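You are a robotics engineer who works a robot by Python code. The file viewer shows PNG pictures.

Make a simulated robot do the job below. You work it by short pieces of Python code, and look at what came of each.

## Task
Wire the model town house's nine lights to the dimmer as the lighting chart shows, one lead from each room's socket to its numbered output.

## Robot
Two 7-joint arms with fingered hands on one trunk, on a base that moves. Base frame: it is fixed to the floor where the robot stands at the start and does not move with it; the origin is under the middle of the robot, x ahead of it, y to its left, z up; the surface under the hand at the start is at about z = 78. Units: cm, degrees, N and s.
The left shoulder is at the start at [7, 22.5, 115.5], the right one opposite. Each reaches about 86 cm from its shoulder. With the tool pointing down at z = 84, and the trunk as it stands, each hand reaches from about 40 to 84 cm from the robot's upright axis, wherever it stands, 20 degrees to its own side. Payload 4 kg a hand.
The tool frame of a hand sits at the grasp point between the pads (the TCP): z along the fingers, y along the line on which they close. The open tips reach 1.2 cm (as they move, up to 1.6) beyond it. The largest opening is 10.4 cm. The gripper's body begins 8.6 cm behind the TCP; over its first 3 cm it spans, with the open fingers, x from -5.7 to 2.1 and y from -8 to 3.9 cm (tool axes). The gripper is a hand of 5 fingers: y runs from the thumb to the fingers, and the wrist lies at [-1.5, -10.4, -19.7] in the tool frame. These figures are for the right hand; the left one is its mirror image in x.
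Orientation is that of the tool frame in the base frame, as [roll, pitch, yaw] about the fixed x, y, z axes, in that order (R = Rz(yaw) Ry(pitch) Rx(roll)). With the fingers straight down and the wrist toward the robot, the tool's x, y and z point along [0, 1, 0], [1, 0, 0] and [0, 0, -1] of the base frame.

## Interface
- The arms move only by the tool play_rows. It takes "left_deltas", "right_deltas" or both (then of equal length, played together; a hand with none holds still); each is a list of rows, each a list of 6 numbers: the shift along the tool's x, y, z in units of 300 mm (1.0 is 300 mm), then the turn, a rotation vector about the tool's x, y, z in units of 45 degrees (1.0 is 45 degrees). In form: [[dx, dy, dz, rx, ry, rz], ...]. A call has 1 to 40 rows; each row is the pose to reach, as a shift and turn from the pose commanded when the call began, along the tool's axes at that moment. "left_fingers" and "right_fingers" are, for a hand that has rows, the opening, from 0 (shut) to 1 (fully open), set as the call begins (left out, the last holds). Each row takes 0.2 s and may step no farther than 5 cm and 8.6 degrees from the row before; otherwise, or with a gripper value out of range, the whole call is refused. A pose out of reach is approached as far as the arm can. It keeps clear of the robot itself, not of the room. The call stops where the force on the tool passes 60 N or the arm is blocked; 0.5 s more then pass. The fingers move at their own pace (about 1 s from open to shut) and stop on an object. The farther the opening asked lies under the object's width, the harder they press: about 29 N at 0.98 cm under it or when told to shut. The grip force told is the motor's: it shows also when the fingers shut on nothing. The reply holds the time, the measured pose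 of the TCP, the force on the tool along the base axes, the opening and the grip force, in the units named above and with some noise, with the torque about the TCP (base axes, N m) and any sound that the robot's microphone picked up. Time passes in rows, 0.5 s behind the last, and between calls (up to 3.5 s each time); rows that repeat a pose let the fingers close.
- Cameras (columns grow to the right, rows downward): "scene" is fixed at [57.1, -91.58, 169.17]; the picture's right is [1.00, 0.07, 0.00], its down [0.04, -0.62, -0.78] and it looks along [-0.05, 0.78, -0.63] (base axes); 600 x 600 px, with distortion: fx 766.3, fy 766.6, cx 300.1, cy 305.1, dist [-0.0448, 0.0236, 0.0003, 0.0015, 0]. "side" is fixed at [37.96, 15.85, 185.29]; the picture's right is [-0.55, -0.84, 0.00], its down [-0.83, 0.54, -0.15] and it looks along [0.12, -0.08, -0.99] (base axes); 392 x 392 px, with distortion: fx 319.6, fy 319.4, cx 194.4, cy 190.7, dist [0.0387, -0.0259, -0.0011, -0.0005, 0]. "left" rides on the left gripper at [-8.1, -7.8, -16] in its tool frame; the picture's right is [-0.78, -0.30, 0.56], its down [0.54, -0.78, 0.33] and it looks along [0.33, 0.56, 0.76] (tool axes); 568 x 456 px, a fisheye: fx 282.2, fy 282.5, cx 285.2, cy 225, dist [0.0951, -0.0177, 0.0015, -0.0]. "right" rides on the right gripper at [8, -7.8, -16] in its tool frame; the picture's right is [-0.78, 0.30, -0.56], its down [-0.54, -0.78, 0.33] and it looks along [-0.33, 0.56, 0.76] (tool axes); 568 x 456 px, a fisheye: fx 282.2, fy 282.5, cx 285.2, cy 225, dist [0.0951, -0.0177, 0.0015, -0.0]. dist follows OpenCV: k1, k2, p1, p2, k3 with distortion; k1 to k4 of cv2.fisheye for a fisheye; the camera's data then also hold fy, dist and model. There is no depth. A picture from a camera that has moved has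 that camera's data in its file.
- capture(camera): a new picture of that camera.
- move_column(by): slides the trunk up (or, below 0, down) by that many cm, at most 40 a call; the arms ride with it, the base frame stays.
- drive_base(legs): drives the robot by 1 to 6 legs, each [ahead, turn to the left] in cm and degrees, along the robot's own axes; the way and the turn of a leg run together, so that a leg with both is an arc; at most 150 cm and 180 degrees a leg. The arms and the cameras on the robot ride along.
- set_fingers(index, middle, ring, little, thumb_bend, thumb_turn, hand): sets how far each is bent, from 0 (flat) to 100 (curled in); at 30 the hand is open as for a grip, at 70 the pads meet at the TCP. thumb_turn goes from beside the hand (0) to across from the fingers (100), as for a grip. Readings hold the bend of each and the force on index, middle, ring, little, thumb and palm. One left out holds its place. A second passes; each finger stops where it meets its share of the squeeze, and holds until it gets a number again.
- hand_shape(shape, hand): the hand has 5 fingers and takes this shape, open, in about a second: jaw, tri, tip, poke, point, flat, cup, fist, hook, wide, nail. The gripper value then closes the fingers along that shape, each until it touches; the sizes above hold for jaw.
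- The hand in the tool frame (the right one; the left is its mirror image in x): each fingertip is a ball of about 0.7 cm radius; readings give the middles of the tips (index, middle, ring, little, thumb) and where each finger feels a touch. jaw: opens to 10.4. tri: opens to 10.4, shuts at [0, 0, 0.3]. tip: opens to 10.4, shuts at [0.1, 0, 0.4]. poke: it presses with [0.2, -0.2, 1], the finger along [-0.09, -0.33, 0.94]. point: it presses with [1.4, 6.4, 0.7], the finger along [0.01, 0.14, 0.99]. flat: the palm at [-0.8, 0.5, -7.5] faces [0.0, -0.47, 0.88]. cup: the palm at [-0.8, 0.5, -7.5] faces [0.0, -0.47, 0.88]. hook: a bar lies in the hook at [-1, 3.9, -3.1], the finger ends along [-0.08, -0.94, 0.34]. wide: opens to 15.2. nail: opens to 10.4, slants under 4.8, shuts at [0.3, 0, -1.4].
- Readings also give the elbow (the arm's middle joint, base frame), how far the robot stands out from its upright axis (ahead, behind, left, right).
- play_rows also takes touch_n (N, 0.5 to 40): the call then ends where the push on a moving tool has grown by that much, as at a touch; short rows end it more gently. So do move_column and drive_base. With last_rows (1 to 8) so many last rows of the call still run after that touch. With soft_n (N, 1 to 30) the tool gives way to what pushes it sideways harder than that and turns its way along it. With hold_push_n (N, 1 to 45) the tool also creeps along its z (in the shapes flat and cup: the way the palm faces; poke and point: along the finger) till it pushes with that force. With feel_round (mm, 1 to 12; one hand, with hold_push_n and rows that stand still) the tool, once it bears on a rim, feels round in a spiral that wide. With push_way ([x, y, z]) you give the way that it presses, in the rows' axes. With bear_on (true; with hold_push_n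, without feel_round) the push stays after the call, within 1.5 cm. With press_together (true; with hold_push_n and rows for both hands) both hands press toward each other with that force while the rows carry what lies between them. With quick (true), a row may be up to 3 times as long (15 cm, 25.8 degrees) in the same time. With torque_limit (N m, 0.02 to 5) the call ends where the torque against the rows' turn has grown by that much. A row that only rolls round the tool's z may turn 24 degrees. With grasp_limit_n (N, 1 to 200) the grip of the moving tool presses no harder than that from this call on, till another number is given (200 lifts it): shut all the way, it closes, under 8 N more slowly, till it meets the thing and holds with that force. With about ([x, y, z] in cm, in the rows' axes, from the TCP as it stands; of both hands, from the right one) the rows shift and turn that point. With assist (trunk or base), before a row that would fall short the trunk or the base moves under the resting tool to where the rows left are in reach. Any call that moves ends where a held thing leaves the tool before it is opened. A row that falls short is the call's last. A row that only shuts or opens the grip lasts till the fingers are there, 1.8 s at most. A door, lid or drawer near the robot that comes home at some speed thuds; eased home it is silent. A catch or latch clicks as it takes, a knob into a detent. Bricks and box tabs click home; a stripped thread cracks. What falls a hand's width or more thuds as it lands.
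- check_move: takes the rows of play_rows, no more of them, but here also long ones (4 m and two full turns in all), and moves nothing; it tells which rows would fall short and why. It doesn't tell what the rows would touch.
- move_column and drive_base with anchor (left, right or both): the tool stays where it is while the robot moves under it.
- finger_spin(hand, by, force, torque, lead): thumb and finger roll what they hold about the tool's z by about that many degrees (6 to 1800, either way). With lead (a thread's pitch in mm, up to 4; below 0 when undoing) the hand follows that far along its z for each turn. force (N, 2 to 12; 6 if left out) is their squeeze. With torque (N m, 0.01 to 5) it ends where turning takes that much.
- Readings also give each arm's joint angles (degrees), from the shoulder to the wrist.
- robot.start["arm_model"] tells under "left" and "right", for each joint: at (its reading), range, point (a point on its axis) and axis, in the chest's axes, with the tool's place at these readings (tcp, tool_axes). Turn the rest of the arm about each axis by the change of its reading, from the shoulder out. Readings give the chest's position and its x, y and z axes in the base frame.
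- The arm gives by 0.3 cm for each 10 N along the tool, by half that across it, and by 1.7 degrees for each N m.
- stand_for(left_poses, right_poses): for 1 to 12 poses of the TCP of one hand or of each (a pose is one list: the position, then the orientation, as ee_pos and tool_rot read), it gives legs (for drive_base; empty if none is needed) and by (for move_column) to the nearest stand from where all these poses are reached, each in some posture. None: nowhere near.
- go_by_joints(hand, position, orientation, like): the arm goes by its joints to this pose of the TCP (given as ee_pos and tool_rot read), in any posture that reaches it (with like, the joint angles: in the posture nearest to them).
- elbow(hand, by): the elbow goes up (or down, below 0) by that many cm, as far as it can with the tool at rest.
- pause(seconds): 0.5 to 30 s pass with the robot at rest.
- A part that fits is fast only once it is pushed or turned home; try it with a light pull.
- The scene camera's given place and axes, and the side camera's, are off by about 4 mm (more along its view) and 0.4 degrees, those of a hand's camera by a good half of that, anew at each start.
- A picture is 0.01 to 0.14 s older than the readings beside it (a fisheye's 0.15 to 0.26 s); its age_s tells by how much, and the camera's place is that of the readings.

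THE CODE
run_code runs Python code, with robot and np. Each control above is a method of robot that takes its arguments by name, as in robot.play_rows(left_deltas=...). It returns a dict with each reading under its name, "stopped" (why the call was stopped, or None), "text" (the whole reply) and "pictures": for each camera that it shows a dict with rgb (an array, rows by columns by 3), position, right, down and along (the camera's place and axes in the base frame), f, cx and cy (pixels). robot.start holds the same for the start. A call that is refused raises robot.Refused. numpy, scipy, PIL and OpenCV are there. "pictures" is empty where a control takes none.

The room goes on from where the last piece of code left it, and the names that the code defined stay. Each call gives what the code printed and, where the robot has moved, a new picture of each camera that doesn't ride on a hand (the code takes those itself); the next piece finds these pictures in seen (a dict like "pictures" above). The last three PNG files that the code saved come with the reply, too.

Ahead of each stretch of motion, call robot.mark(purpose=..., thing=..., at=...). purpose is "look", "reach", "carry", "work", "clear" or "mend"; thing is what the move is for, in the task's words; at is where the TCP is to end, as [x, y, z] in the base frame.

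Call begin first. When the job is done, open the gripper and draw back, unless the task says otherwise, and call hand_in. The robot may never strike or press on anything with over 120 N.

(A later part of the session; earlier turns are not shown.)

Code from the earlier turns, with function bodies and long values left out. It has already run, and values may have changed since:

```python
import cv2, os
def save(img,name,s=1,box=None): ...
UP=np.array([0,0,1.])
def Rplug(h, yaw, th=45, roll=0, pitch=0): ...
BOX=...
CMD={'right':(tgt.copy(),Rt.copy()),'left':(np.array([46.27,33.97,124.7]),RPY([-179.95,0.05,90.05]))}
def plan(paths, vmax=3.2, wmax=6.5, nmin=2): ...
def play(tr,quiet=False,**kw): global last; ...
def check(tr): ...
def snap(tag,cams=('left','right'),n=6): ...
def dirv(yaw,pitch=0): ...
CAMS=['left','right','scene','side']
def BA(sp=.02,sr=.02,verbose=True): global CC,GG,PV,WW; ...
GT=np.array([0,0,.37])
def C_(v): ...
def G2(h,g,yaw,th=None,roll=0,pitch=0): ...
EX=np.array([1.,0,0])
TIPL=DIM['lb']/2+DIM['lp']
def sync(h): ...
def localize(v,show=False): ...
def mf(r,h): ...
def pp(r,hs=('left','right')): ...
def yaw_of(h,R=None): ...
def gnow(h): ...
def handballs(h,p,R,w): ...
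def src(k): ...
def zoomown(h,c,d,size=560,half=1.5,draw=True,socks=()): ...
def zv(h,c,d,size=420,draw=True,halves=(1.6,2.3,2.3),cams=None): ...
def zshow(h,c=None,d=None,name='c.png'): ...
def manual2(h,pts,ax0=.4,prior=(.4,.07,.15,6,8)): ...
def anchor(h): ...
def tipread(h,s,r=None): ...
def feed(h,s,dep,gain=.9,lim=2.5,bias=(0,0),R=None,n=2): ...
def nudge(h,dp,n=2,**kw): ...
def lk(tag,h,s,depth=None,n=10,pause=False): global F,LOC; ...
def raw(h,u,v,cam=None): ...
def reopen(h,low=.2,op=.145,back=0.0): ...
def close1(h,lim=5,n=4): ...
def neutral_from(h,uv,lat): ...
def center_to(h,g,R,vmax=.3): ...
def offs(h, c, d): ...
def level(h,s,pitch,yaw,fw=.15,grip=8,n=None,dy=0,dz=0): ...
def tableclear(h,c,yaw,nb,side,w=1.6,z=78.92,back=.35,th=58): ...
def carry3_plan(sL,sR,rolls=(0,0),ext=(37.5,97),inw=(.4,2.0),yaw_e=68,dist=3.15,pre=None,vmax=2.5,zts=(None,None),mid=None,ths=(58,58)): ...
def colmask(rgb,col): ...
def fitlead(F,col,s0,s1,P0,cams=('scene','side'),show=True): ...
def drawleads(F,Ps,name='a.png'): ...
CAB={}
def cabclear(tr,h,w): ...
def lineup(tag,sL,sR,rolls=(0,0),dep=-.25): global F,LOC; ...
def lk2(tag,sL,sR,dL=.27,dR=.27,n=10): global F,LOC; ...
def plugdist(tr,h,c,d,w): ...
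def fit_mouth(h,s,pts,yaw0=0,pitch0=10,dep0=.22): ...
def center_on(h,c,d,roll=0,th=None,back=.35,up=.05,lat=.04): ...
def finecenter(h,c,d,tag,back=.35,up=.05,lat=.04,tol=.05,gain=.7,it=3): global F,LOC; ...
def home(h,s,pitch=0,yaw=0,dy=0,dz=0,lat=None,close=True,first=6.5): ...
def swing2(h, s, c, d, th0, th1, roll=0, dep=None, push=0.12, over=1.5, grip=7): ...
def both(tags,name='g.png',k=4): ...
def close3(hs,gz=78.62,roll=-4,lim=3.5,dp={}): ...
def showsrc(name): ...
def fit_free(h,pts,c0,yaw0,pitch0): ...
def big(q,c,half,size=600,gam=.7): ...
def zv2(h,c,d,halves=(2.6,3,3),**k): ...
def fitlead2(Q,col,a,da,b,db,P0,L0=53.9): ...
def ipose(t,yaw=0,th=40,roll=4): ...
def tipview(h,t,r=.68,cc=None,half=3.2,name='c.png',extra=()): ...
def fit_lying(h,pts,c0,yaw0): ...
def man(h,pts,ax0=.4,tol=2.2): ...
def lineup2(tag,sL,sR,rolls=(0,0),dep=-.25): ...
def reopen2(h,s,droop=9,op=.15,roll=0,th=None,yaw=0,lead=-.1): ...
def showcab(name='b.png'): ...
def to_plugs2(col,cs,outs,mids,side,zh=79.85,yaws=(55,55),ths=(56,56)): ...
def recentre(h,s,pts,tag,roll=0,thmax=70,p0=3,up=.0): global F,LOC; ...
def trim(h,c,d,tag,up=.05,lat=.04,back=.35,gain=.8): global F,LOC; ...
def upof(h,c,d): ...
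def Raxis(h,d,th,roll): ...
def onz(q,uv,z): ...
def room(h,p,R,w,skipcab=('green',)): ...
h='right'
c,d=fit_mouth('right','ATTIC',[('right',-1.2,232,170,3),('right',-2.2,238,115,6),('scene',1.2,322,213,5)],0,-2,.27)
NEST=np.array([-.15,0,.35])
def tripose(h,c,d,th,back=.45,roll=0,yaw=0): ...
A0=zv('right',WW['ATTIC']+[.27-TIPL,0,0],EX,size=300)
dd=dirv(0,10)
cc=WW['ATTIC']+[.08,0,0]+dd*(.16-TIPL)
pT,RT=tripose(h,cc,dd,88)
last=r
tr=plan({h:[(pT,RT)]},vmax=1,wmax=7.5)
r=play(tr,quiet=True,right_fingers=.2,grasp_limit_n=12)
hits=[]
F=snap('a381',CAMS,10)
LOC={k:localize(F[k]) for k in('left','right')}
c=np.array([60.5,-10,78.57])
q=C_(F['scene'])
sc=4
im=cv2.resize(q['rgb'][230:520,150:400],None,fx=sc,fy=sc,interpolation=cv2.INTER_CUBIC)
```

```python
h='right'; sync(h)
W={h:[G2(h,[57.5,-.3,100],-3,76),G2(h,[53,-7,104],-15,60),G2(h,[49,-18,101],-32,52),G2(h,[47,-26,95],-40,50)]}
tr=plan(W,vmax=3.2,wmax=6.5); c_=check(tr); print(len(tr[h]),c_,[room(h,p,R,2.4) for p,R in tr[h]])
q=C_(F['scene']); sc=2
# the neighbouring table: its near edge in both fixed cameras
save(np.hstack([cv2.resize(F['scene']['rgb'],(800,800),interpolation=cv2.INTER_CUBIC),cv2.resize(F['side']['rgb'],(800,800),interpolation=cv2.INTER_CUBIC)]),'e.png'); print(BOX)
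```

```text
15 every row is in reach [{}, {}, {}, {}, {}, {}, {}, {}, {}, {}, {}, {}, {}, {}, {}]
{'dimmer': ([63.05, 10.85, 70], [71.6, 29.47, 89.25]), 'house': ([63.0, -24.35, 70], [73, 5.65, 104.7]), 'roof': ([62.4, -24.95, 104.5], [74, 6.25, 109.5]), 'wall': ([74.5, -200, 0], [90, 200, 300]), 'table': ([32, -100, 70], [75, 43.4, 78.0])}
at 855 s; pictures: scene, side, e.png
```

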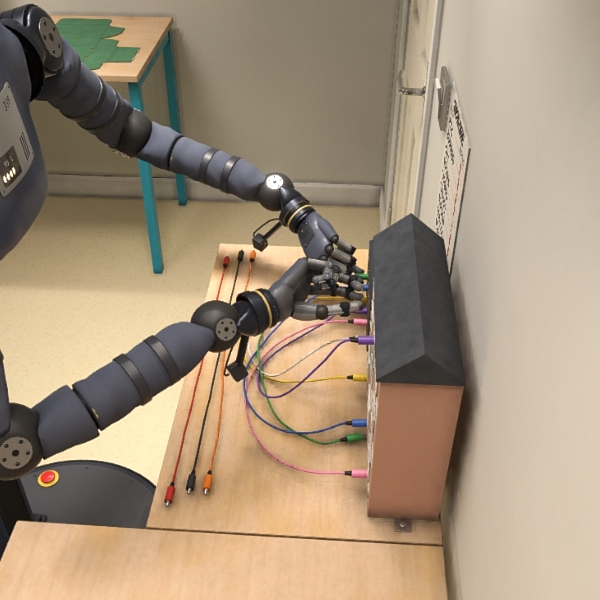

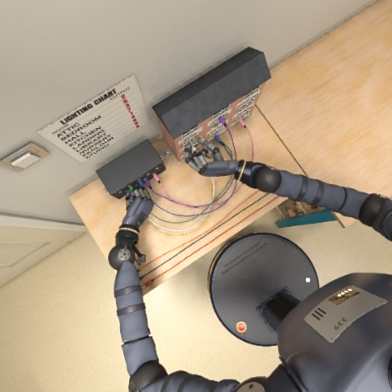

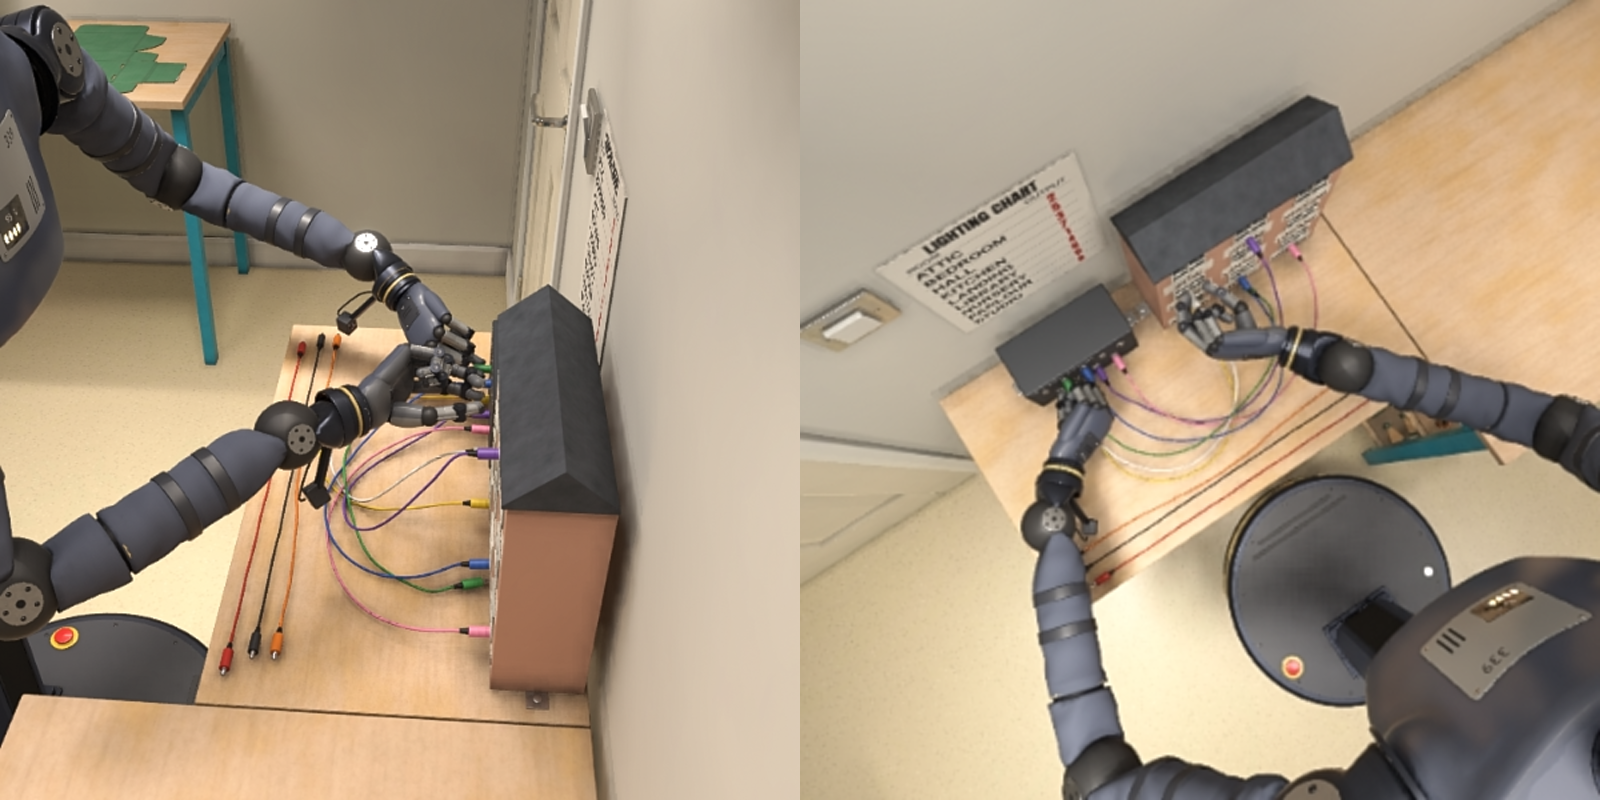

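```python
robot.mark(purpose='mend',thing='make room for drawing out the fallen green plug',at=list(tr[h][-1][0]))
r=play(tr,quiet=True); pp(r,[h]); print(r['right_fingertips'])
F=snap('a382',CAMS,10); LOC={k:localize(F[k]) for k in('left','right')}
Q=[C_(F['scene']),C_(F['side'])]
cG=np.array([60.8,-10.1,78.57]); dG=dirv(15)
CAB['green']=fitlead2(Q,'green',cG-dG*2.2,dG,WW[2]+[-3.4,0,0],EX*1.,[[54.5,-10.8,78.2],[49.5,-6,78.3],[46,1,79.5],[44.3,9,80.5],[45.5,16.5,81],[49.5,21.5,82.3],[54.5,23.3,84]])
for col,s0,s1 in(('purple','STUDIO',8),('white','NURSERY',6),('blue','HALL',3),('pink','PARLOUR',9),('yellow','KITCHEN',7)):
    CAB[col]=fitlead2(Q,col,WW[s0]+[-3.4,0,0],EX*1.,WW[s1]+[-3.4,0,0],EX*1.,CAB[col][11:80:11].copy())
showcab()
for col in CAB: print(col,CAB[col][::6].round(1).tolist())
```

```text
right pos [46.57, -25.86, 95.13] w 2.02 g 0.0 ff 0.1 0.0 ang None tips [0.91, 1.68, 0.44] [0.07, -1.78, 0.28] F [-0.1, 0.6, -0.6] None
[[0.91, 1.68, 0.44], [-0.86, 1.7, 0.43], [-2.46, -0.68, -5.53], [-3.62, -0.72, -6.22], [0.07, -1.78, 0.28]]
green length 54.0
purple length 53.0
white length 54.5
blue length 54.7
pink length 54.2
yellow length 53.8
purple [[59.6, -9.4, 98.1], [56.6, -9.3, 96.4], [54.1, -9.0, 93.6], [51.7, -8.4, 91.1], [49.3, -7.1, 88.9], [47.1, -5.3, 86.8], [45.6, -3.2, 84.3], [45.0, -0.9, 81.8], [44.7, 2.1, 79.7], [45.0, 5.4, 78.5], [46.4, 8.6, 78.1], [48.6, 11.5, 78.1], [51.3, 13.8, 78.3], [54.1, 15.9, 79.2], [57.0, 17.7, 80.5]]
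white [[59.6, 0.6, 89.7], [56.2, 0.5, 88.7], [53.2, 0.2, 86.4], [50.7, 0.2, 83.8], [48.4, 1.0, 81.1], [46.1, 3.0, 78.9], [43.9, 5.8, 78.1], [42.3, 9.1, 78.4], [41.7, 12.7, 78.6], [42.3, 16.3, 78.3], [44.0, 19.5, 78.3], [46.6, 22.1, 78.6], [49.7, 23.8, 79.3], [53.1, 24.8, 80.2], [56.6, 25.2, 80.8]]
yellow [[59.6, 0.6, 81.3], [56.1, 0.7, 80.6], [52.7, 1.0, 79.5], [49.3, 1.6, 78.5], [46.0, 2.9, 78.1], [43.2, 5.3, 78.2], [41.2, 8.3, 78.3], [40.4, 11.8, 78.2], [40.6, 15.4, 78.2], [41.7, 18.8, 78.2], [43.8, 21.9, 78.1], [46.7, 24.0, 78.1], [50.3, 24.7, 78.4], [53.8, 24.2, 79.2], [57.0, 22.7, 80.4]]
pink [[59.6, -19.3, 81.3], [56.0, -18.9, 80.8], [52.8, -17.8, 79.7], [49.9, -15.8, 78.8], [47.4, -13.1, 78.3], [45.4, -10.0, 78.5], [44.6, -6.7, 79.4], [44.9, -3.1, 80.5], [44.9, 0.4, 80.3], [44.8, 3.9, 79.1], [45.8, 7.3, 78.2], [47.7, 10.4, 78.2], [50.1, 13.1, 79.1], [53.1, 14.7, 80.2], [56.6, 15.1, 80.9]]
blue [[59.6, -9.4, 81.3], [56.2, -9.8, 80.1], [52.9, -9.8, 78.6], [49.4, -8.7, 78.1], [46.3, -6.6, 78.4], [43.8, -3.9, 79.0], [42.5, -0.5, 79.4], [42.4, 3.1, 79.3], [43.0, 6.7, 78.8], [44.1, 10.2, 78.5], [45.7, 13.4, 78.8], [47.8, 16.3, 79.8], [50.4, 18.4, 81.3], [53.4, 19.7, 83.0], [56.7, 20.1, 84.5]]
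green [[58.7, -10.7, 78.6], [55.1, -10.7, 78.3], [51.7, -9.3, 78.1], [49.0, -6.8, 78.4], [47.2, -3.7, 78.8], [45.9, -0.4, 79.4], [44.9, 3.1, 79.8], [44.2, 6.6, 79.8], [43.9, 10.2, 79.5], [44.3, 13.9, 78.9], [45.5, 17.2, 78.9], [47.6, 19.9, 80.0], [50.3, 21.8, 81.6], [53.4, 22.8, 83.2], [56.7, 23.4, 84.5]]
at 859 s; pictures: scene, side, b.png
```

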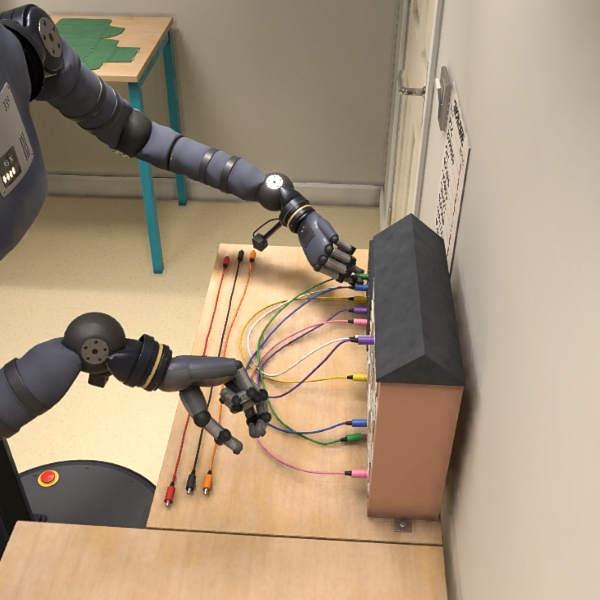

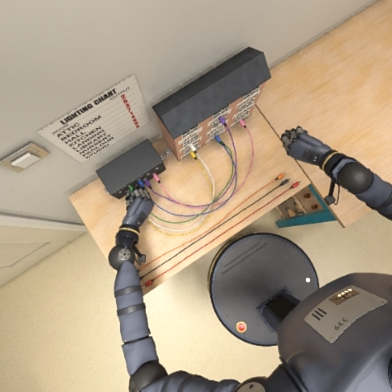

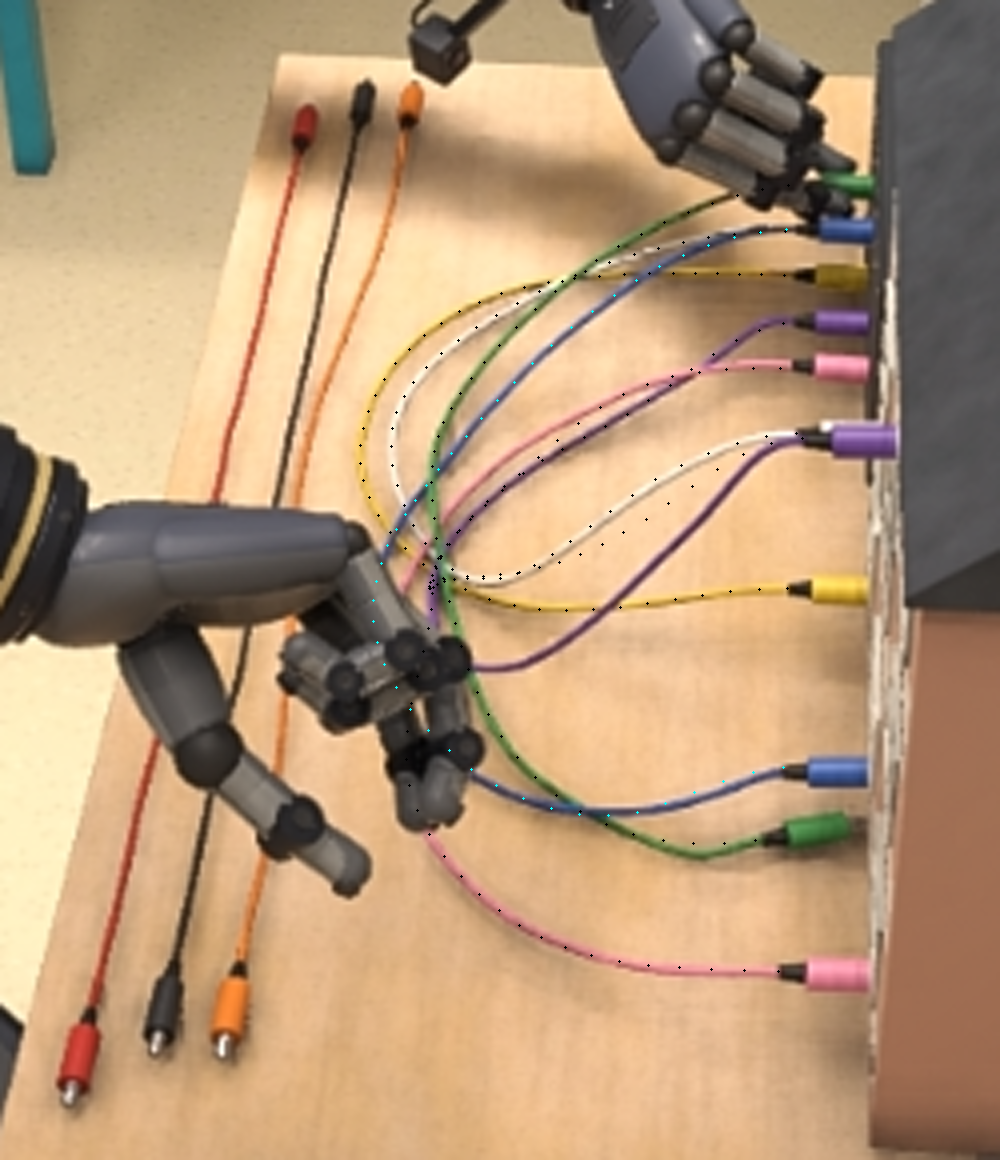

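```python
h='left'; sync(h); print(gnow(h),yaw_of(h))
W={h:[G2(h,[58.3,23.55,85.0],0,58,roll=-3),G2(h,[55.6,23.5,83.6],4,57,roll=0),G2(h,[54.8,23.4,82.2],6,56,roll=0)]}
tr=plan(W,vmax=1.2,wmax=5); tr[h].append(tr[h][-1]); c_=check(tr); print(len(tr[h]),c_,[room(h,p,R,1.9,skipcab=()) for p,R in tr[h]])
assert 'every row' in c_
robot.mark(purpose='mend',thing='ring the green cable with the left fingers to draw out its fallen plug',at=list(tr[h][-1][0]))
r=play(tr,quiet=True,grasp_limit_n=4); pp(r,[h])
F=snap('a383',('left','right','scene'),5); LOC={k:localize(F[k]) for k in('left','right')}
cc=gnow(h); save(np.hstack([big(LOC['left'][0],cc,5,600),big(C_(F['scene']),cc,6,600)]),'d.png')
```

```text
[61.34308238 23.4472993  85.2486966 ] 0.13335247398999064
10 every row is in reach [{2: 0.29, 3: 0.21, 'blue': 0.36}, {2: 0.56, 3: 0.43, 'blue': 0.4, 'green': 0.74}, {2: 0.74, 'blue': 0.46, 'green': 0.74}, {'blue': 0.52, 'green': 0.66}, {'blue': 0.47, 'green': 0.56}, {'blue': 0.34, 'green': 0.52}, {'blue': 0.16, 'green': 0.56}, {'blue': -0.03}, {'blue': -0.17}, {'blue': -0.17}]
left pos [54.53, 23.3, 82.36] w 1.72 g 0.1 ff 0.1 0.0 ang None tips [-0.08, 1.48, 0.46] [-0.06, -1.59, 0.33] F [-0.5, -0.9, 0.4] None
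at 861 s; pictures: scene, side, d.png
```

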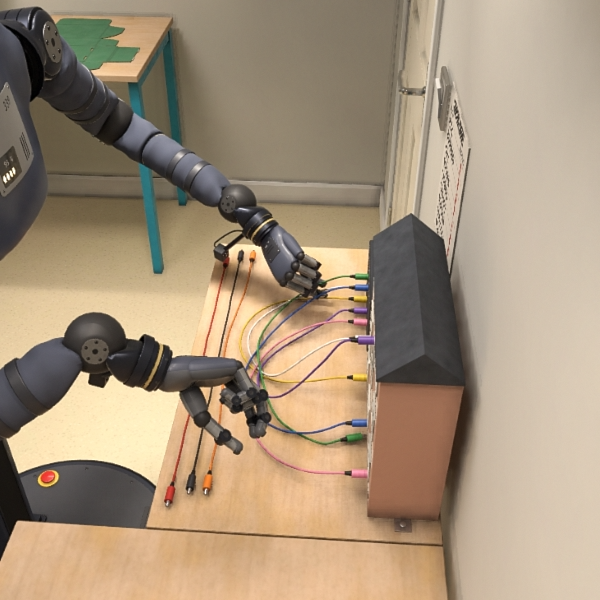

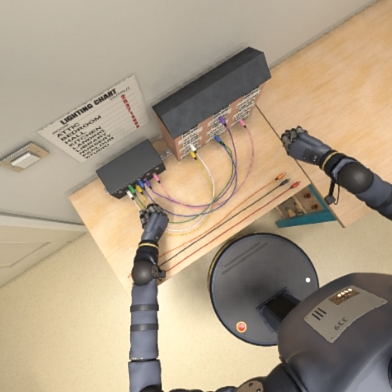

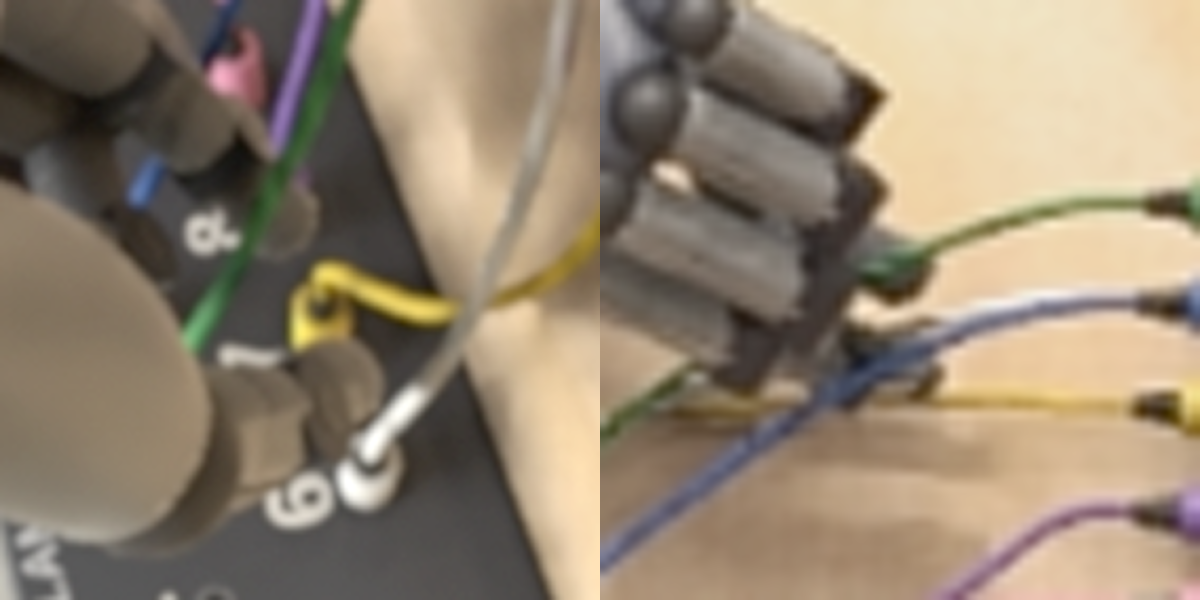

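```python
p,R=CMD[h]
W={h:[G2(h,[54.4,23.4,85.2],8,57),G2(h,[51.5,20.8,90],12,58),G2(h,[47.8,14.5,96.5],15,60)]}
tr=plan(W,vmax=1.6,wmax=5); tr[h]=[(p,R)]*3+tr[h]; c_=check(tr); print(len(tr[h]),c_); assert 'every row' in c_
robot.mark(purpose='mend',thing='draw the fallen green plug out from under the blue cable',at=list(tr[h][-1][0]))
r=play(tr,quiet=True,left_fingers=0.0,grasp_limit_n=5); pp(r,[h])
F=snap('a384',CAMS,5); LOC={k:localize(F[k]) for k in('left','right')}
def sview(name='b.png',box=(180,520,150,400),sc=3.5):
    q=C_(F['scene']); save(cv2.resize(q['rgb'][box[0]:box[1],box[2]:box[3]],None,fx=sc,fy=sc,interpolation=cv2.INTER_CUBIC),name)
sview()
```

```text
18 every row is in reach
left pos [47.74, 14.64, 96.61] w 0.01 g 5.1 ff 0.1 0.1 ang None tips [-0.1, 0.48, 0.35] [-0.02, -0.5, 0.34] F [2.9, 2.4, -2.2] None
at 871 s; pictures: scene, side, b.png
```

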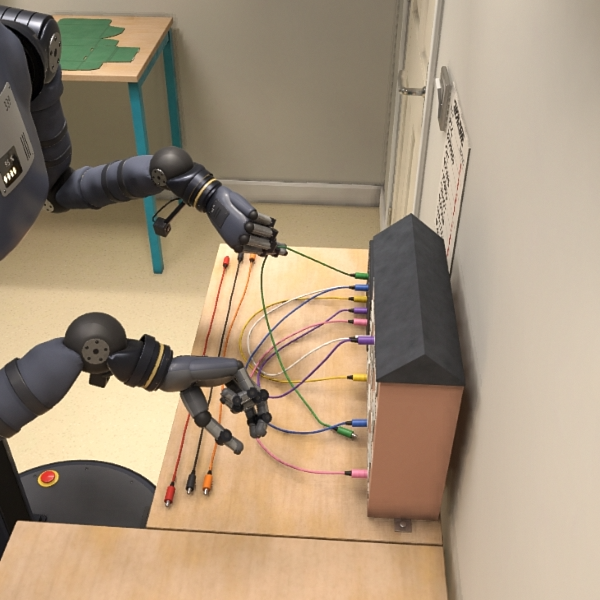

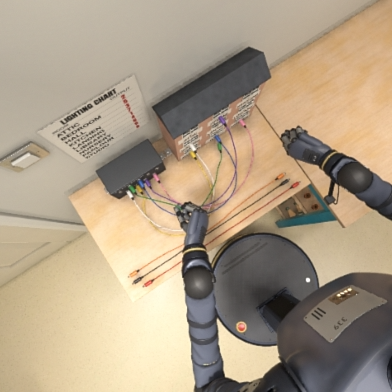

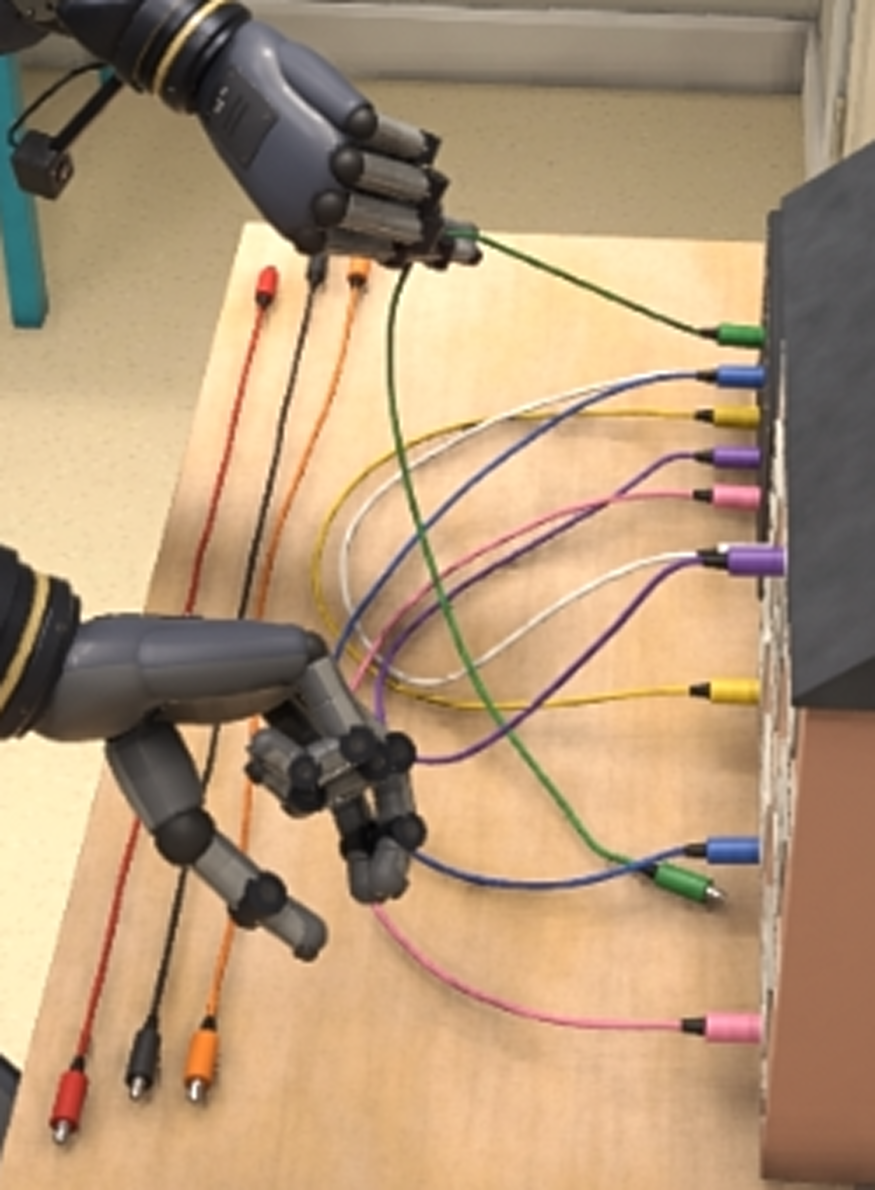

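```python
print('\n'.join(l for l in last['text'].split('\n') if l.startswith(('left','t:','stopped','heard','note'))))
F=snap('a385',CAMS,12); LOC={k:localize(F[k]) for k in('left','right')}
cc=gnow('left'); save(np.vstack([np.hstack([big(LOC['left'][0],cc,3,600),big(C_(F['scene']),cc,4,600)]),np.hstack([big(LOC['right'][0],cc,6,600),big(C_(F['scene']),WW[2]+[-2,-2,0],4,600)])]),'d.png')
```

```text
t: 865.5
left_ee_pos: [47.74, 14.64, 96.61]
left_tool_rot: [-179.7, -59.8, 15.0]
left_wrist_force: [2.9, 2.4, -2.2]
left_torque: [0.01, 0.06, 0.05]
left_gripper_width: 0.01
left_gripper_force: 5.1
left_shape: tip
left_bend: [69.0, 99.0, 100.0, 100.0, 70.0, 100.0]
left_finger forces: [0.1, 0.0, 0.1, 0.1, 0.1, 0.0]
left_fingertips: [[-0.1, 0.48, 0.35], [0.83, -0.26, -5.71], [2.51, -0.5, -6.43], [3.61, -0.56, -6.86], [-0.02, -0.5, 0.34]]
left_joint angles: [-10.3, 19.5, -15.5, 132.4, -164.2, 49.5, 110.7]
left_elbow: [3.54, 32.99, 96.56]
left joints allow a turn about the tool's z of: [200.0, -50.0]
code294:5: RuntimeWarning: invalid value encountered in divide
  I=I[v0+300:v0+300+2*m,u0+300:u0+300+2*m].astype(float); I=np.clip((I/np.percentile(I,99))**gam*240,0,255).astype(np.uint8)
code294:5: RuntimeWarning: invalid value encountered in cast
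  I=I[v0+300:v0+300+2*m,u0+300:u0+300+2*m].astype(float); I=np.clip((I/np.percentile(I,99))**gam*240,0,255).astype(np.uint8)
at 889 s; pictures: d.png
```

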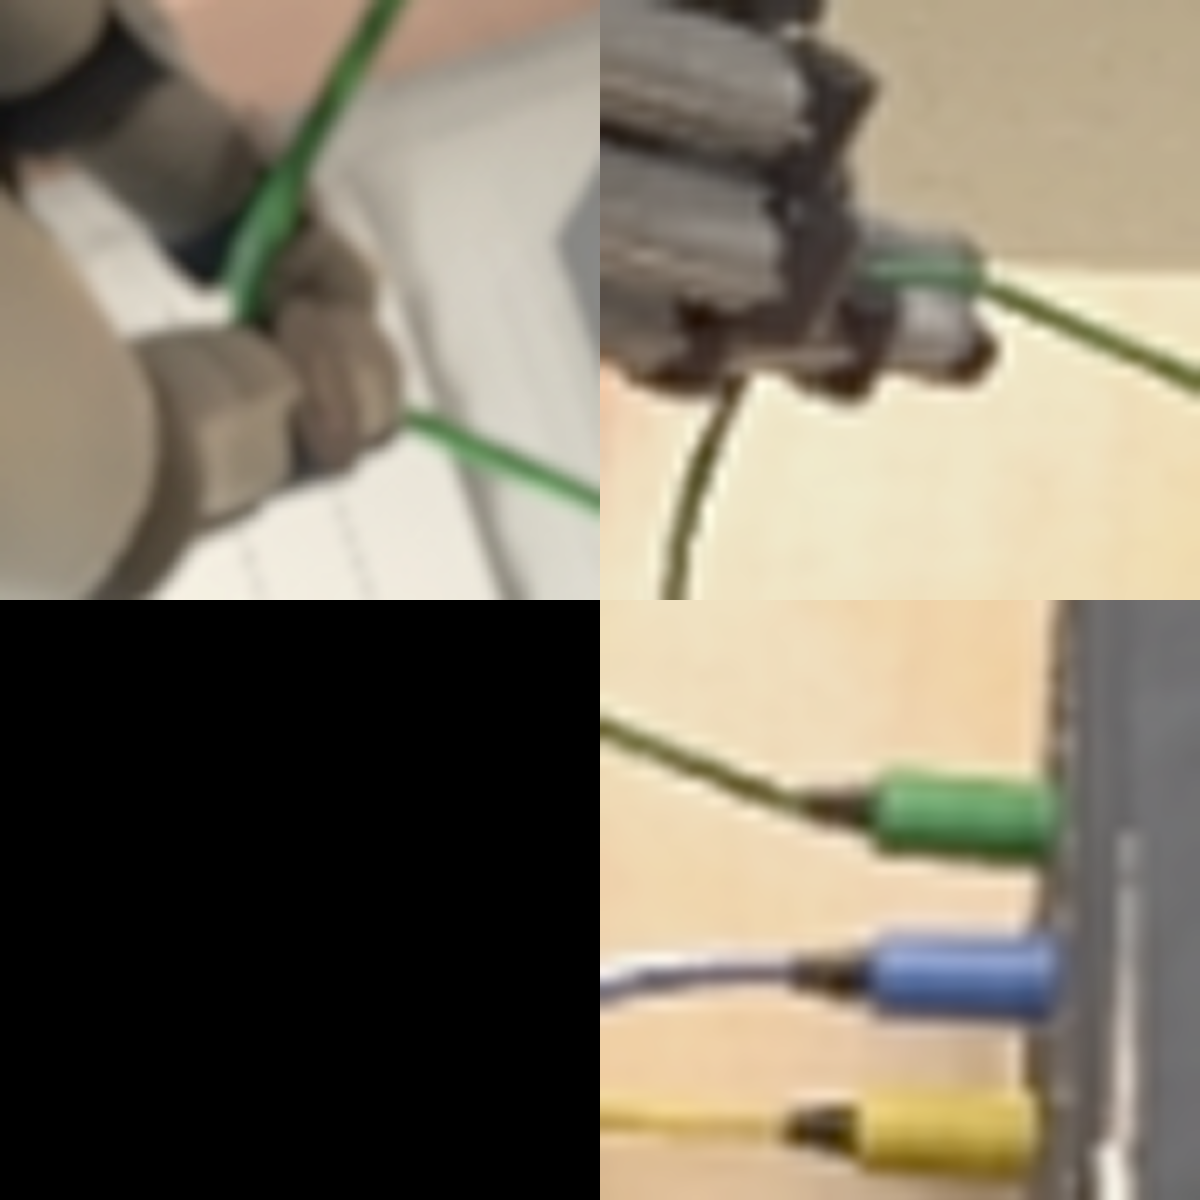

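```python
h='left'; D0=WW[2]+[-3.4,0,0]
W={h:[G2(h,[48.2,14.0,92.8],5,60),G2(h,[46.2,11.2,88.5],-12,60),G2(h,[43.5,6.5,87],-26,60)]}
tr=plan(W,vmax=1.5,wmax=5); tr[h].append(tr[h][-1]); c_=check(tr); print(len(tr[h]),c_,[round(np.linalg.norm(p+R@GT-D0),1) for p,R in tr[h]],[room(h,p,R,0) for p,R in tr[h]][-3:]); assert 'every row' in c_
r=play(tr,quiet=True); pp(r,[h]); print(r['left_joint angles'],r['left_elbow'])
F=snap('a386',('scene','side'),3)|{k:F[k] for k in('left','right')}; sview()
```

```text
14 every row is in reach [np.float64(18.3), np.float64(17.7), np.float64(17.2), np.float64(16.8), np.float64(16.7), np.float64(17.1), np.float64(17.9), np.float64(18.8), np.float64(19.8), np.float64(20.9), np.float64(22.0), np.float64(22.9), np.float64(23.6), np.float64(23.6)] [{}, {}, {}]
left pos [43.31, 6.75, 87.25] w 0.01 g 4.7 ff 0.1 0.1 ang None tips [-0.23, 0.51, 0.35] [0.16, -0.5, 0.28] F [1.6, 0.7, -0.9] None
[12.0, 48.0, -51.2, 112.3, -96.4, 21.5, 59.7] [13.13, 45.91, 104.48]
at 896 s; pictures: scene, side, b.png
```

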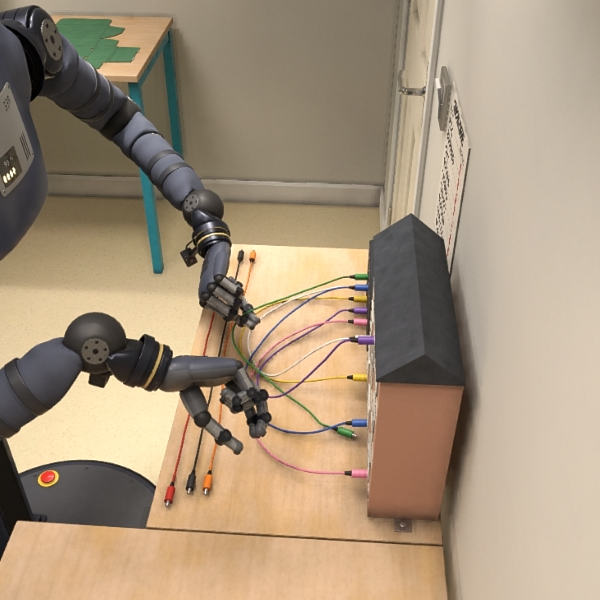

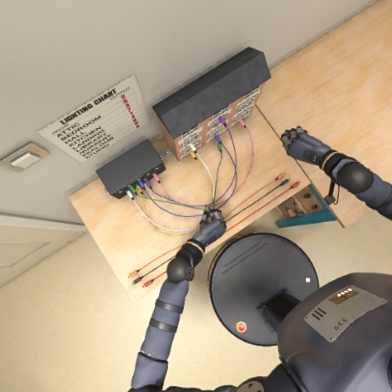

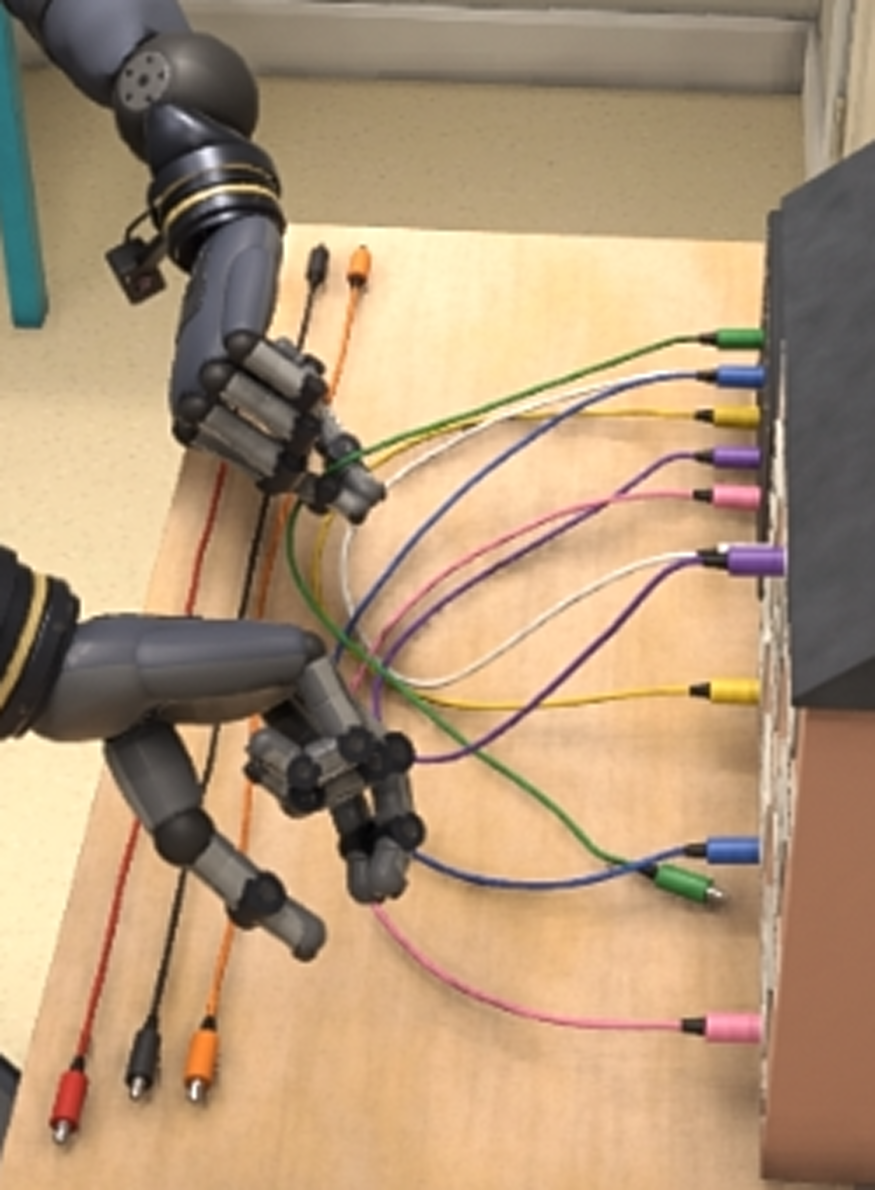

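```python
W={h:[G2(h,[40.6,2.5,87],-36,60),G2(h,[38,-1.4,88.2],-43,60)]}
tr=plan(W,vmax=1.4,wmax=5); tr[h].append(tr[h][-1]); c_=check(tr); print(len(tr[h]),c_,[room(h,p,R,0) for p,R in tr[h]][-3:]); assert 'every row' in c_
r=play(tr,quiet=True); pp(r,[h])
if np.linalg.norm(mf(r,h))<6:
    W={h:[G2(h,[39.8,0.8,96],-43,62),G2(h,[42,4.5,104],-40,64),G2(h,[43.5,7.5,109],-38,66)]}
    tr=plan(W,vmax=1.7,wmax=5); tr[h]+=[tr[h][-1]]*2; c_=check(tr); print(len(tr[h]),c_,[round(np.linalg.norm(p+R@GT-D0),1) for p,R in tr[h]]); assert 'every row' in c_
    r=play(tr,quiet=True); pp(r,[h]); print(r['left_joint angles'],r['left_elbow'])
F=snap('a387',CAMS,3); sview(box=(120,500,150,400),sc=3)
```

```text
10 every row is in reach [{}, {}, {}]
left pos [38.29, -0.94, 88.3] w 0.01 g 5.0 ff 0.0 0.1 ang None tips [-0.22, 0.03, 0.27] [0.01, -1.21, 0.46] F [7.7, 8.5, -1.1] None
at 898 s; pictures: scene, side, b.png
```

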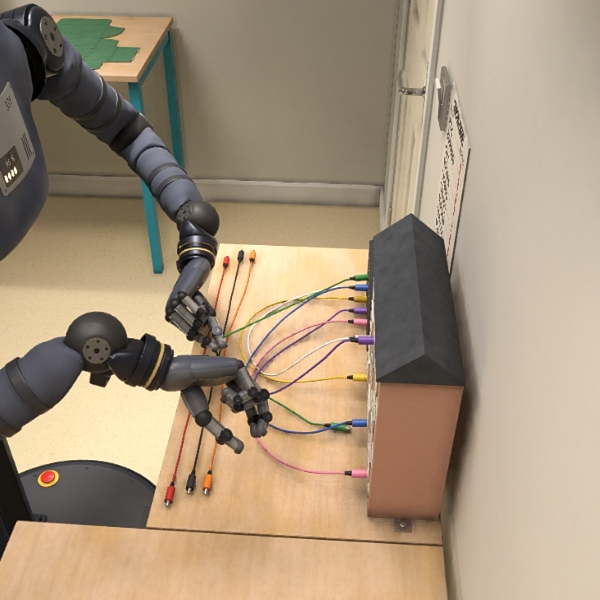

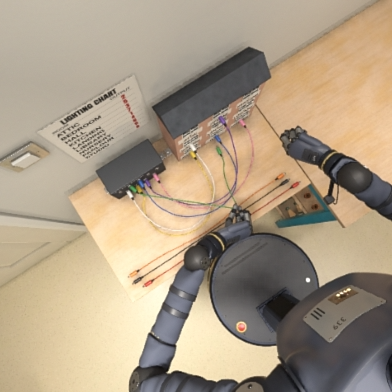

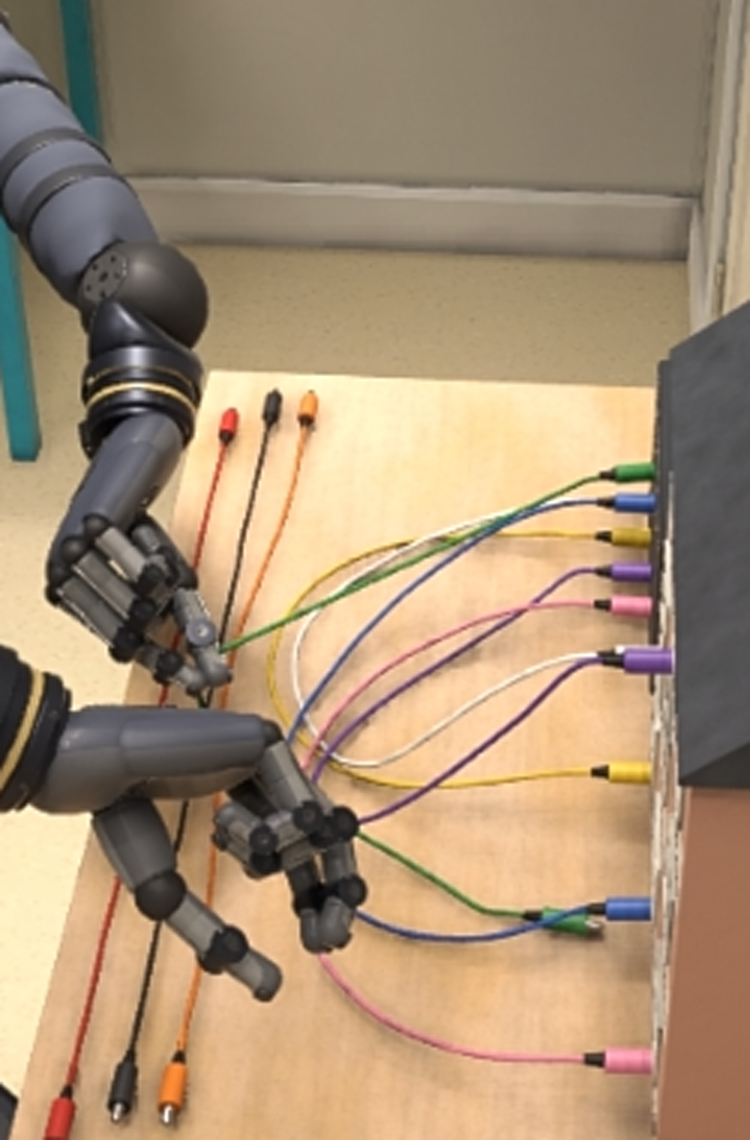

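```python
p,R=CMD[h]; u=D0-gnow(h); u/=np.linalg.norm(u)
robot.mark(purpose='mend',thing='ease the pull on the green cable',at=list(p+u*2))
r=play({h:[(p+u*a+[0,0,b],R) for a,b in((.8,.1),(1.6,.4),(2,.8),(2,.8),(2,.8))]},quiet=True); pp(r,[h])
F=snap('a388',CAMS,6); LOC={k:localize(F[k]) for k in('left','right')}
cc=gnow('left'); save(np.vstack([np.hstack([big(LOC['left'][0],cc,4,600),big(C_(F['scene']),cc,5,600)]),np.hstack([big(C_(F['side']),cc,8,600),big(C_(F['scene']),WW[2]+[-2,-2,0],4,600)])]),'d.png')
```

```text
left pos [39.09, 0.26, 89.13] w 0.01 g 4.7 ff 0.1 0.0 ang None tips [-0.25, 0.22, 0.3] [0.01, -0.62, 0.27] F [0.43, 0.75, 0.1] None
at 900 s; pictures: scene, side, d.png
```

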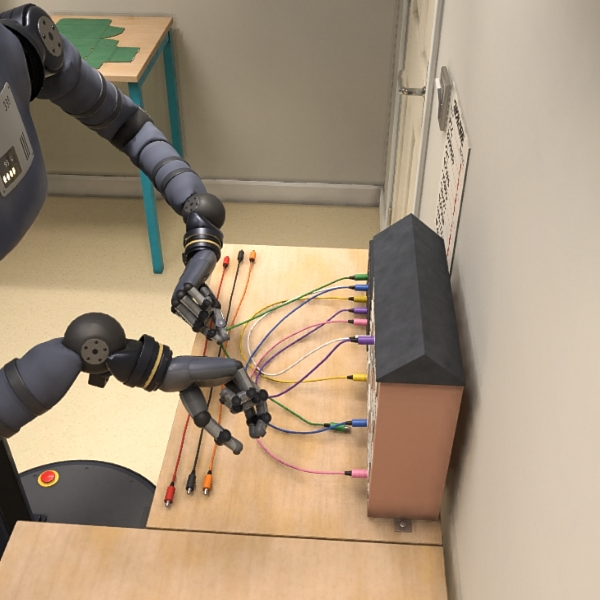

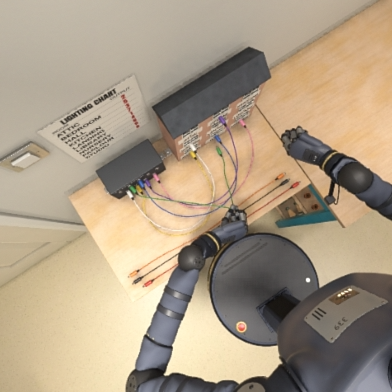

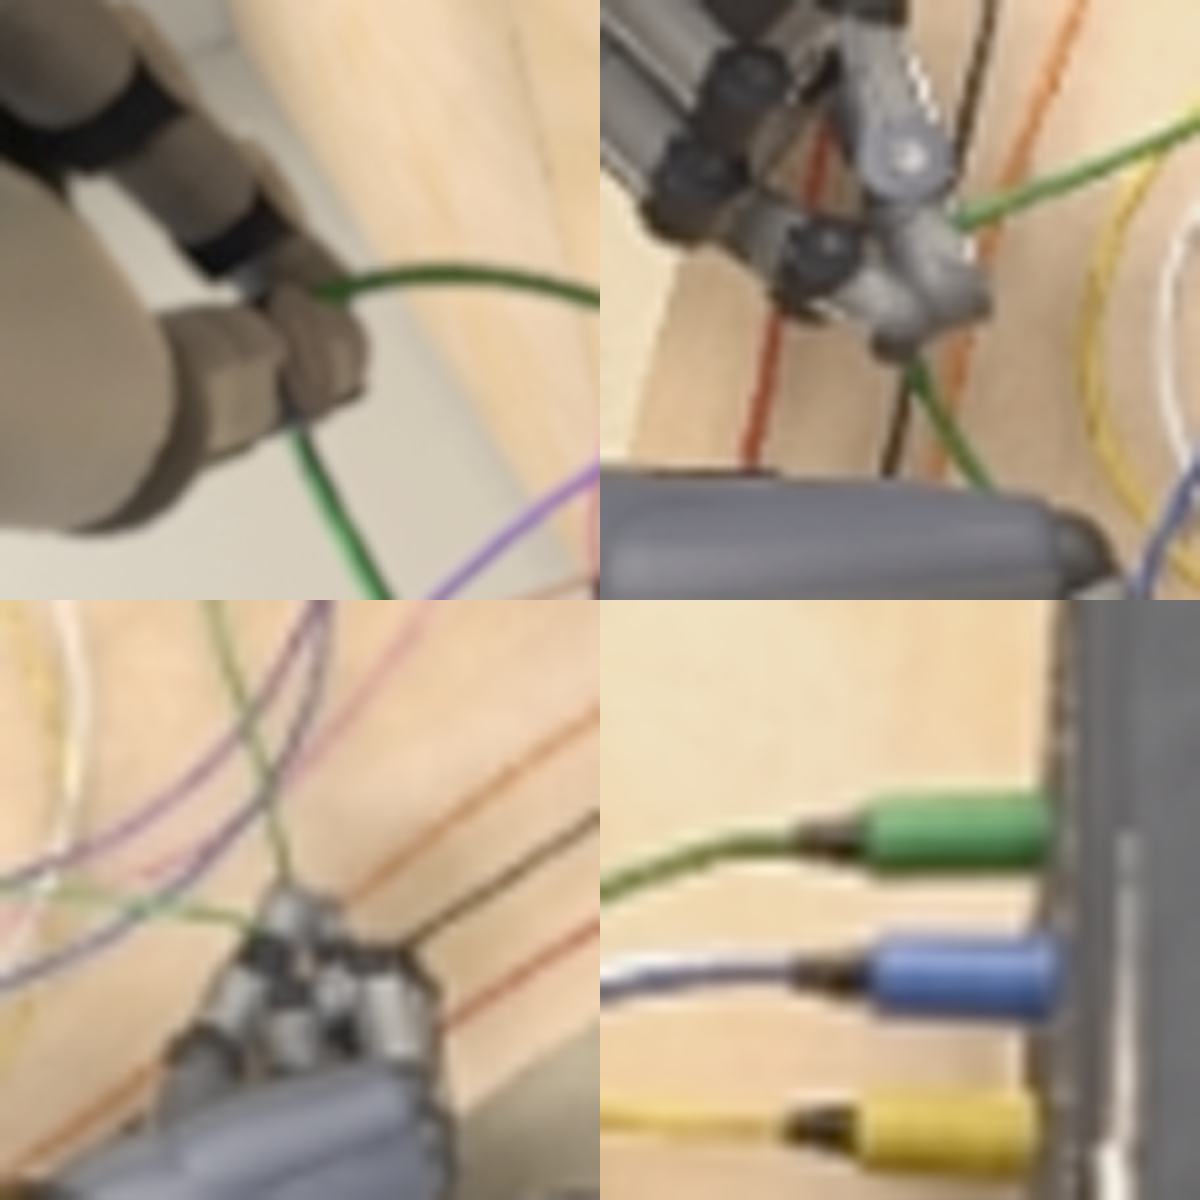

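```python
NEST=np.array([0,.0,.35])
def nestpose(h,c,d,a,beta,back=.4):
    # d: the plug's axis; a: the side on which the cable leaves the hand (tool +x for the right hand); beta: tilt of the fingers from the axis
    a=np.array(a,float); a-=d*(a@d); a/=np.linalg.norm(a); b=np.radians(beta); z=d*np.cos(b)+a*np.sin(b); x=(a*np.cos(b)-d*np.sin(b))*(1 if h=='right' else -1)
    R=np.stack([x,np.cross(z,x),z],1); return c-d*back-R@NEST,R
def hh(pl,Rl,pr,Rr,wl=0,wr=2.4):
    A,ra=handballs('left',pl,Rl,wl); B,rb=handballs('right',pr,Rr,wr); return round(float((np.linalg.norm(A[:,None]-B[None],axis=2)-ra[:,None]-rb[None]).min()),1)
for GL in([44.5,9,107.5],[47.5,12.5,110.5]):
    pl,Rl=G2('left',GL,-38,66); c=np.array(GL)+[-.5,-.5,-24]
    for ang in(70,90,110,130):
        for beta in(20,30):
            p,R=nestpose('right',c,-UP,dirv(ang),beta); print(GL,ang,beta,hh(pl,Rl,p,R),room('right',p,R,2.4),check({'right':[(p,R)]})[:90].replace('\n',' '))
```

```text
[44.5, 9, 107.5] 70 20 4.5 {} right hand would fall short: row 1 (row 1: the arm would meet the robot's body; short by 5
[44.5, 9, 107.5] 70 30 4.3 {} right hand would fall short: row 1 (row 1: the arm would meet the robot's body; short by 4
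[44.5, 9, 107.5] 90 20 4.3 {} right hand would fall short: row 1 (row 1: the arm would meet the robot's body; short by 3
[44.5, 9, 107.5] 90 30 4.9 {} right hand would fall short: row 1 (row 1: the arm would meet the robot's body; short by 1
[44.5, 9, 107.5] 110 20 4.9 {} every row is in reach
[44.5, 9, 107.5] 110 30 5.6 {} every row is in reach
[44.5, 9, 107.5] 130 20 5.6 {} every row is in reach
[44.5, 9, 107.5] 130 30 6.5 {} every row is in reach
[47.5, 12.5, 110.5] 70 20 4.5 {} right hand would fall short: row 1 (row 1: the arm would meet the robot's body; short by 0
[47.5, 12.5, 110.5] 70 30 4.3 {} right hand would fall short: row 1 (row 1: the arm would meet the robot's body; short by 3
[47.5, 12.5, 110.5] 90 20 4.3 {} every row is in reach
[47.5, 12.5, 110.5] 90 30 4.9 {} every row is in reach
[47.5, 12.5, 110.5] 110 20 4.9 {} every row is in reach
[47.5, 12.5, 110.5] 110 30 5.6 {} every row is in reach
[47.5, 12.5, 110.5] 130 20 5.6 {} every row is in reach
[47.5, 12.5, 110.5] 130 30 6.5 {} every row is in reach
at 900 s; pictures: scene, side
```

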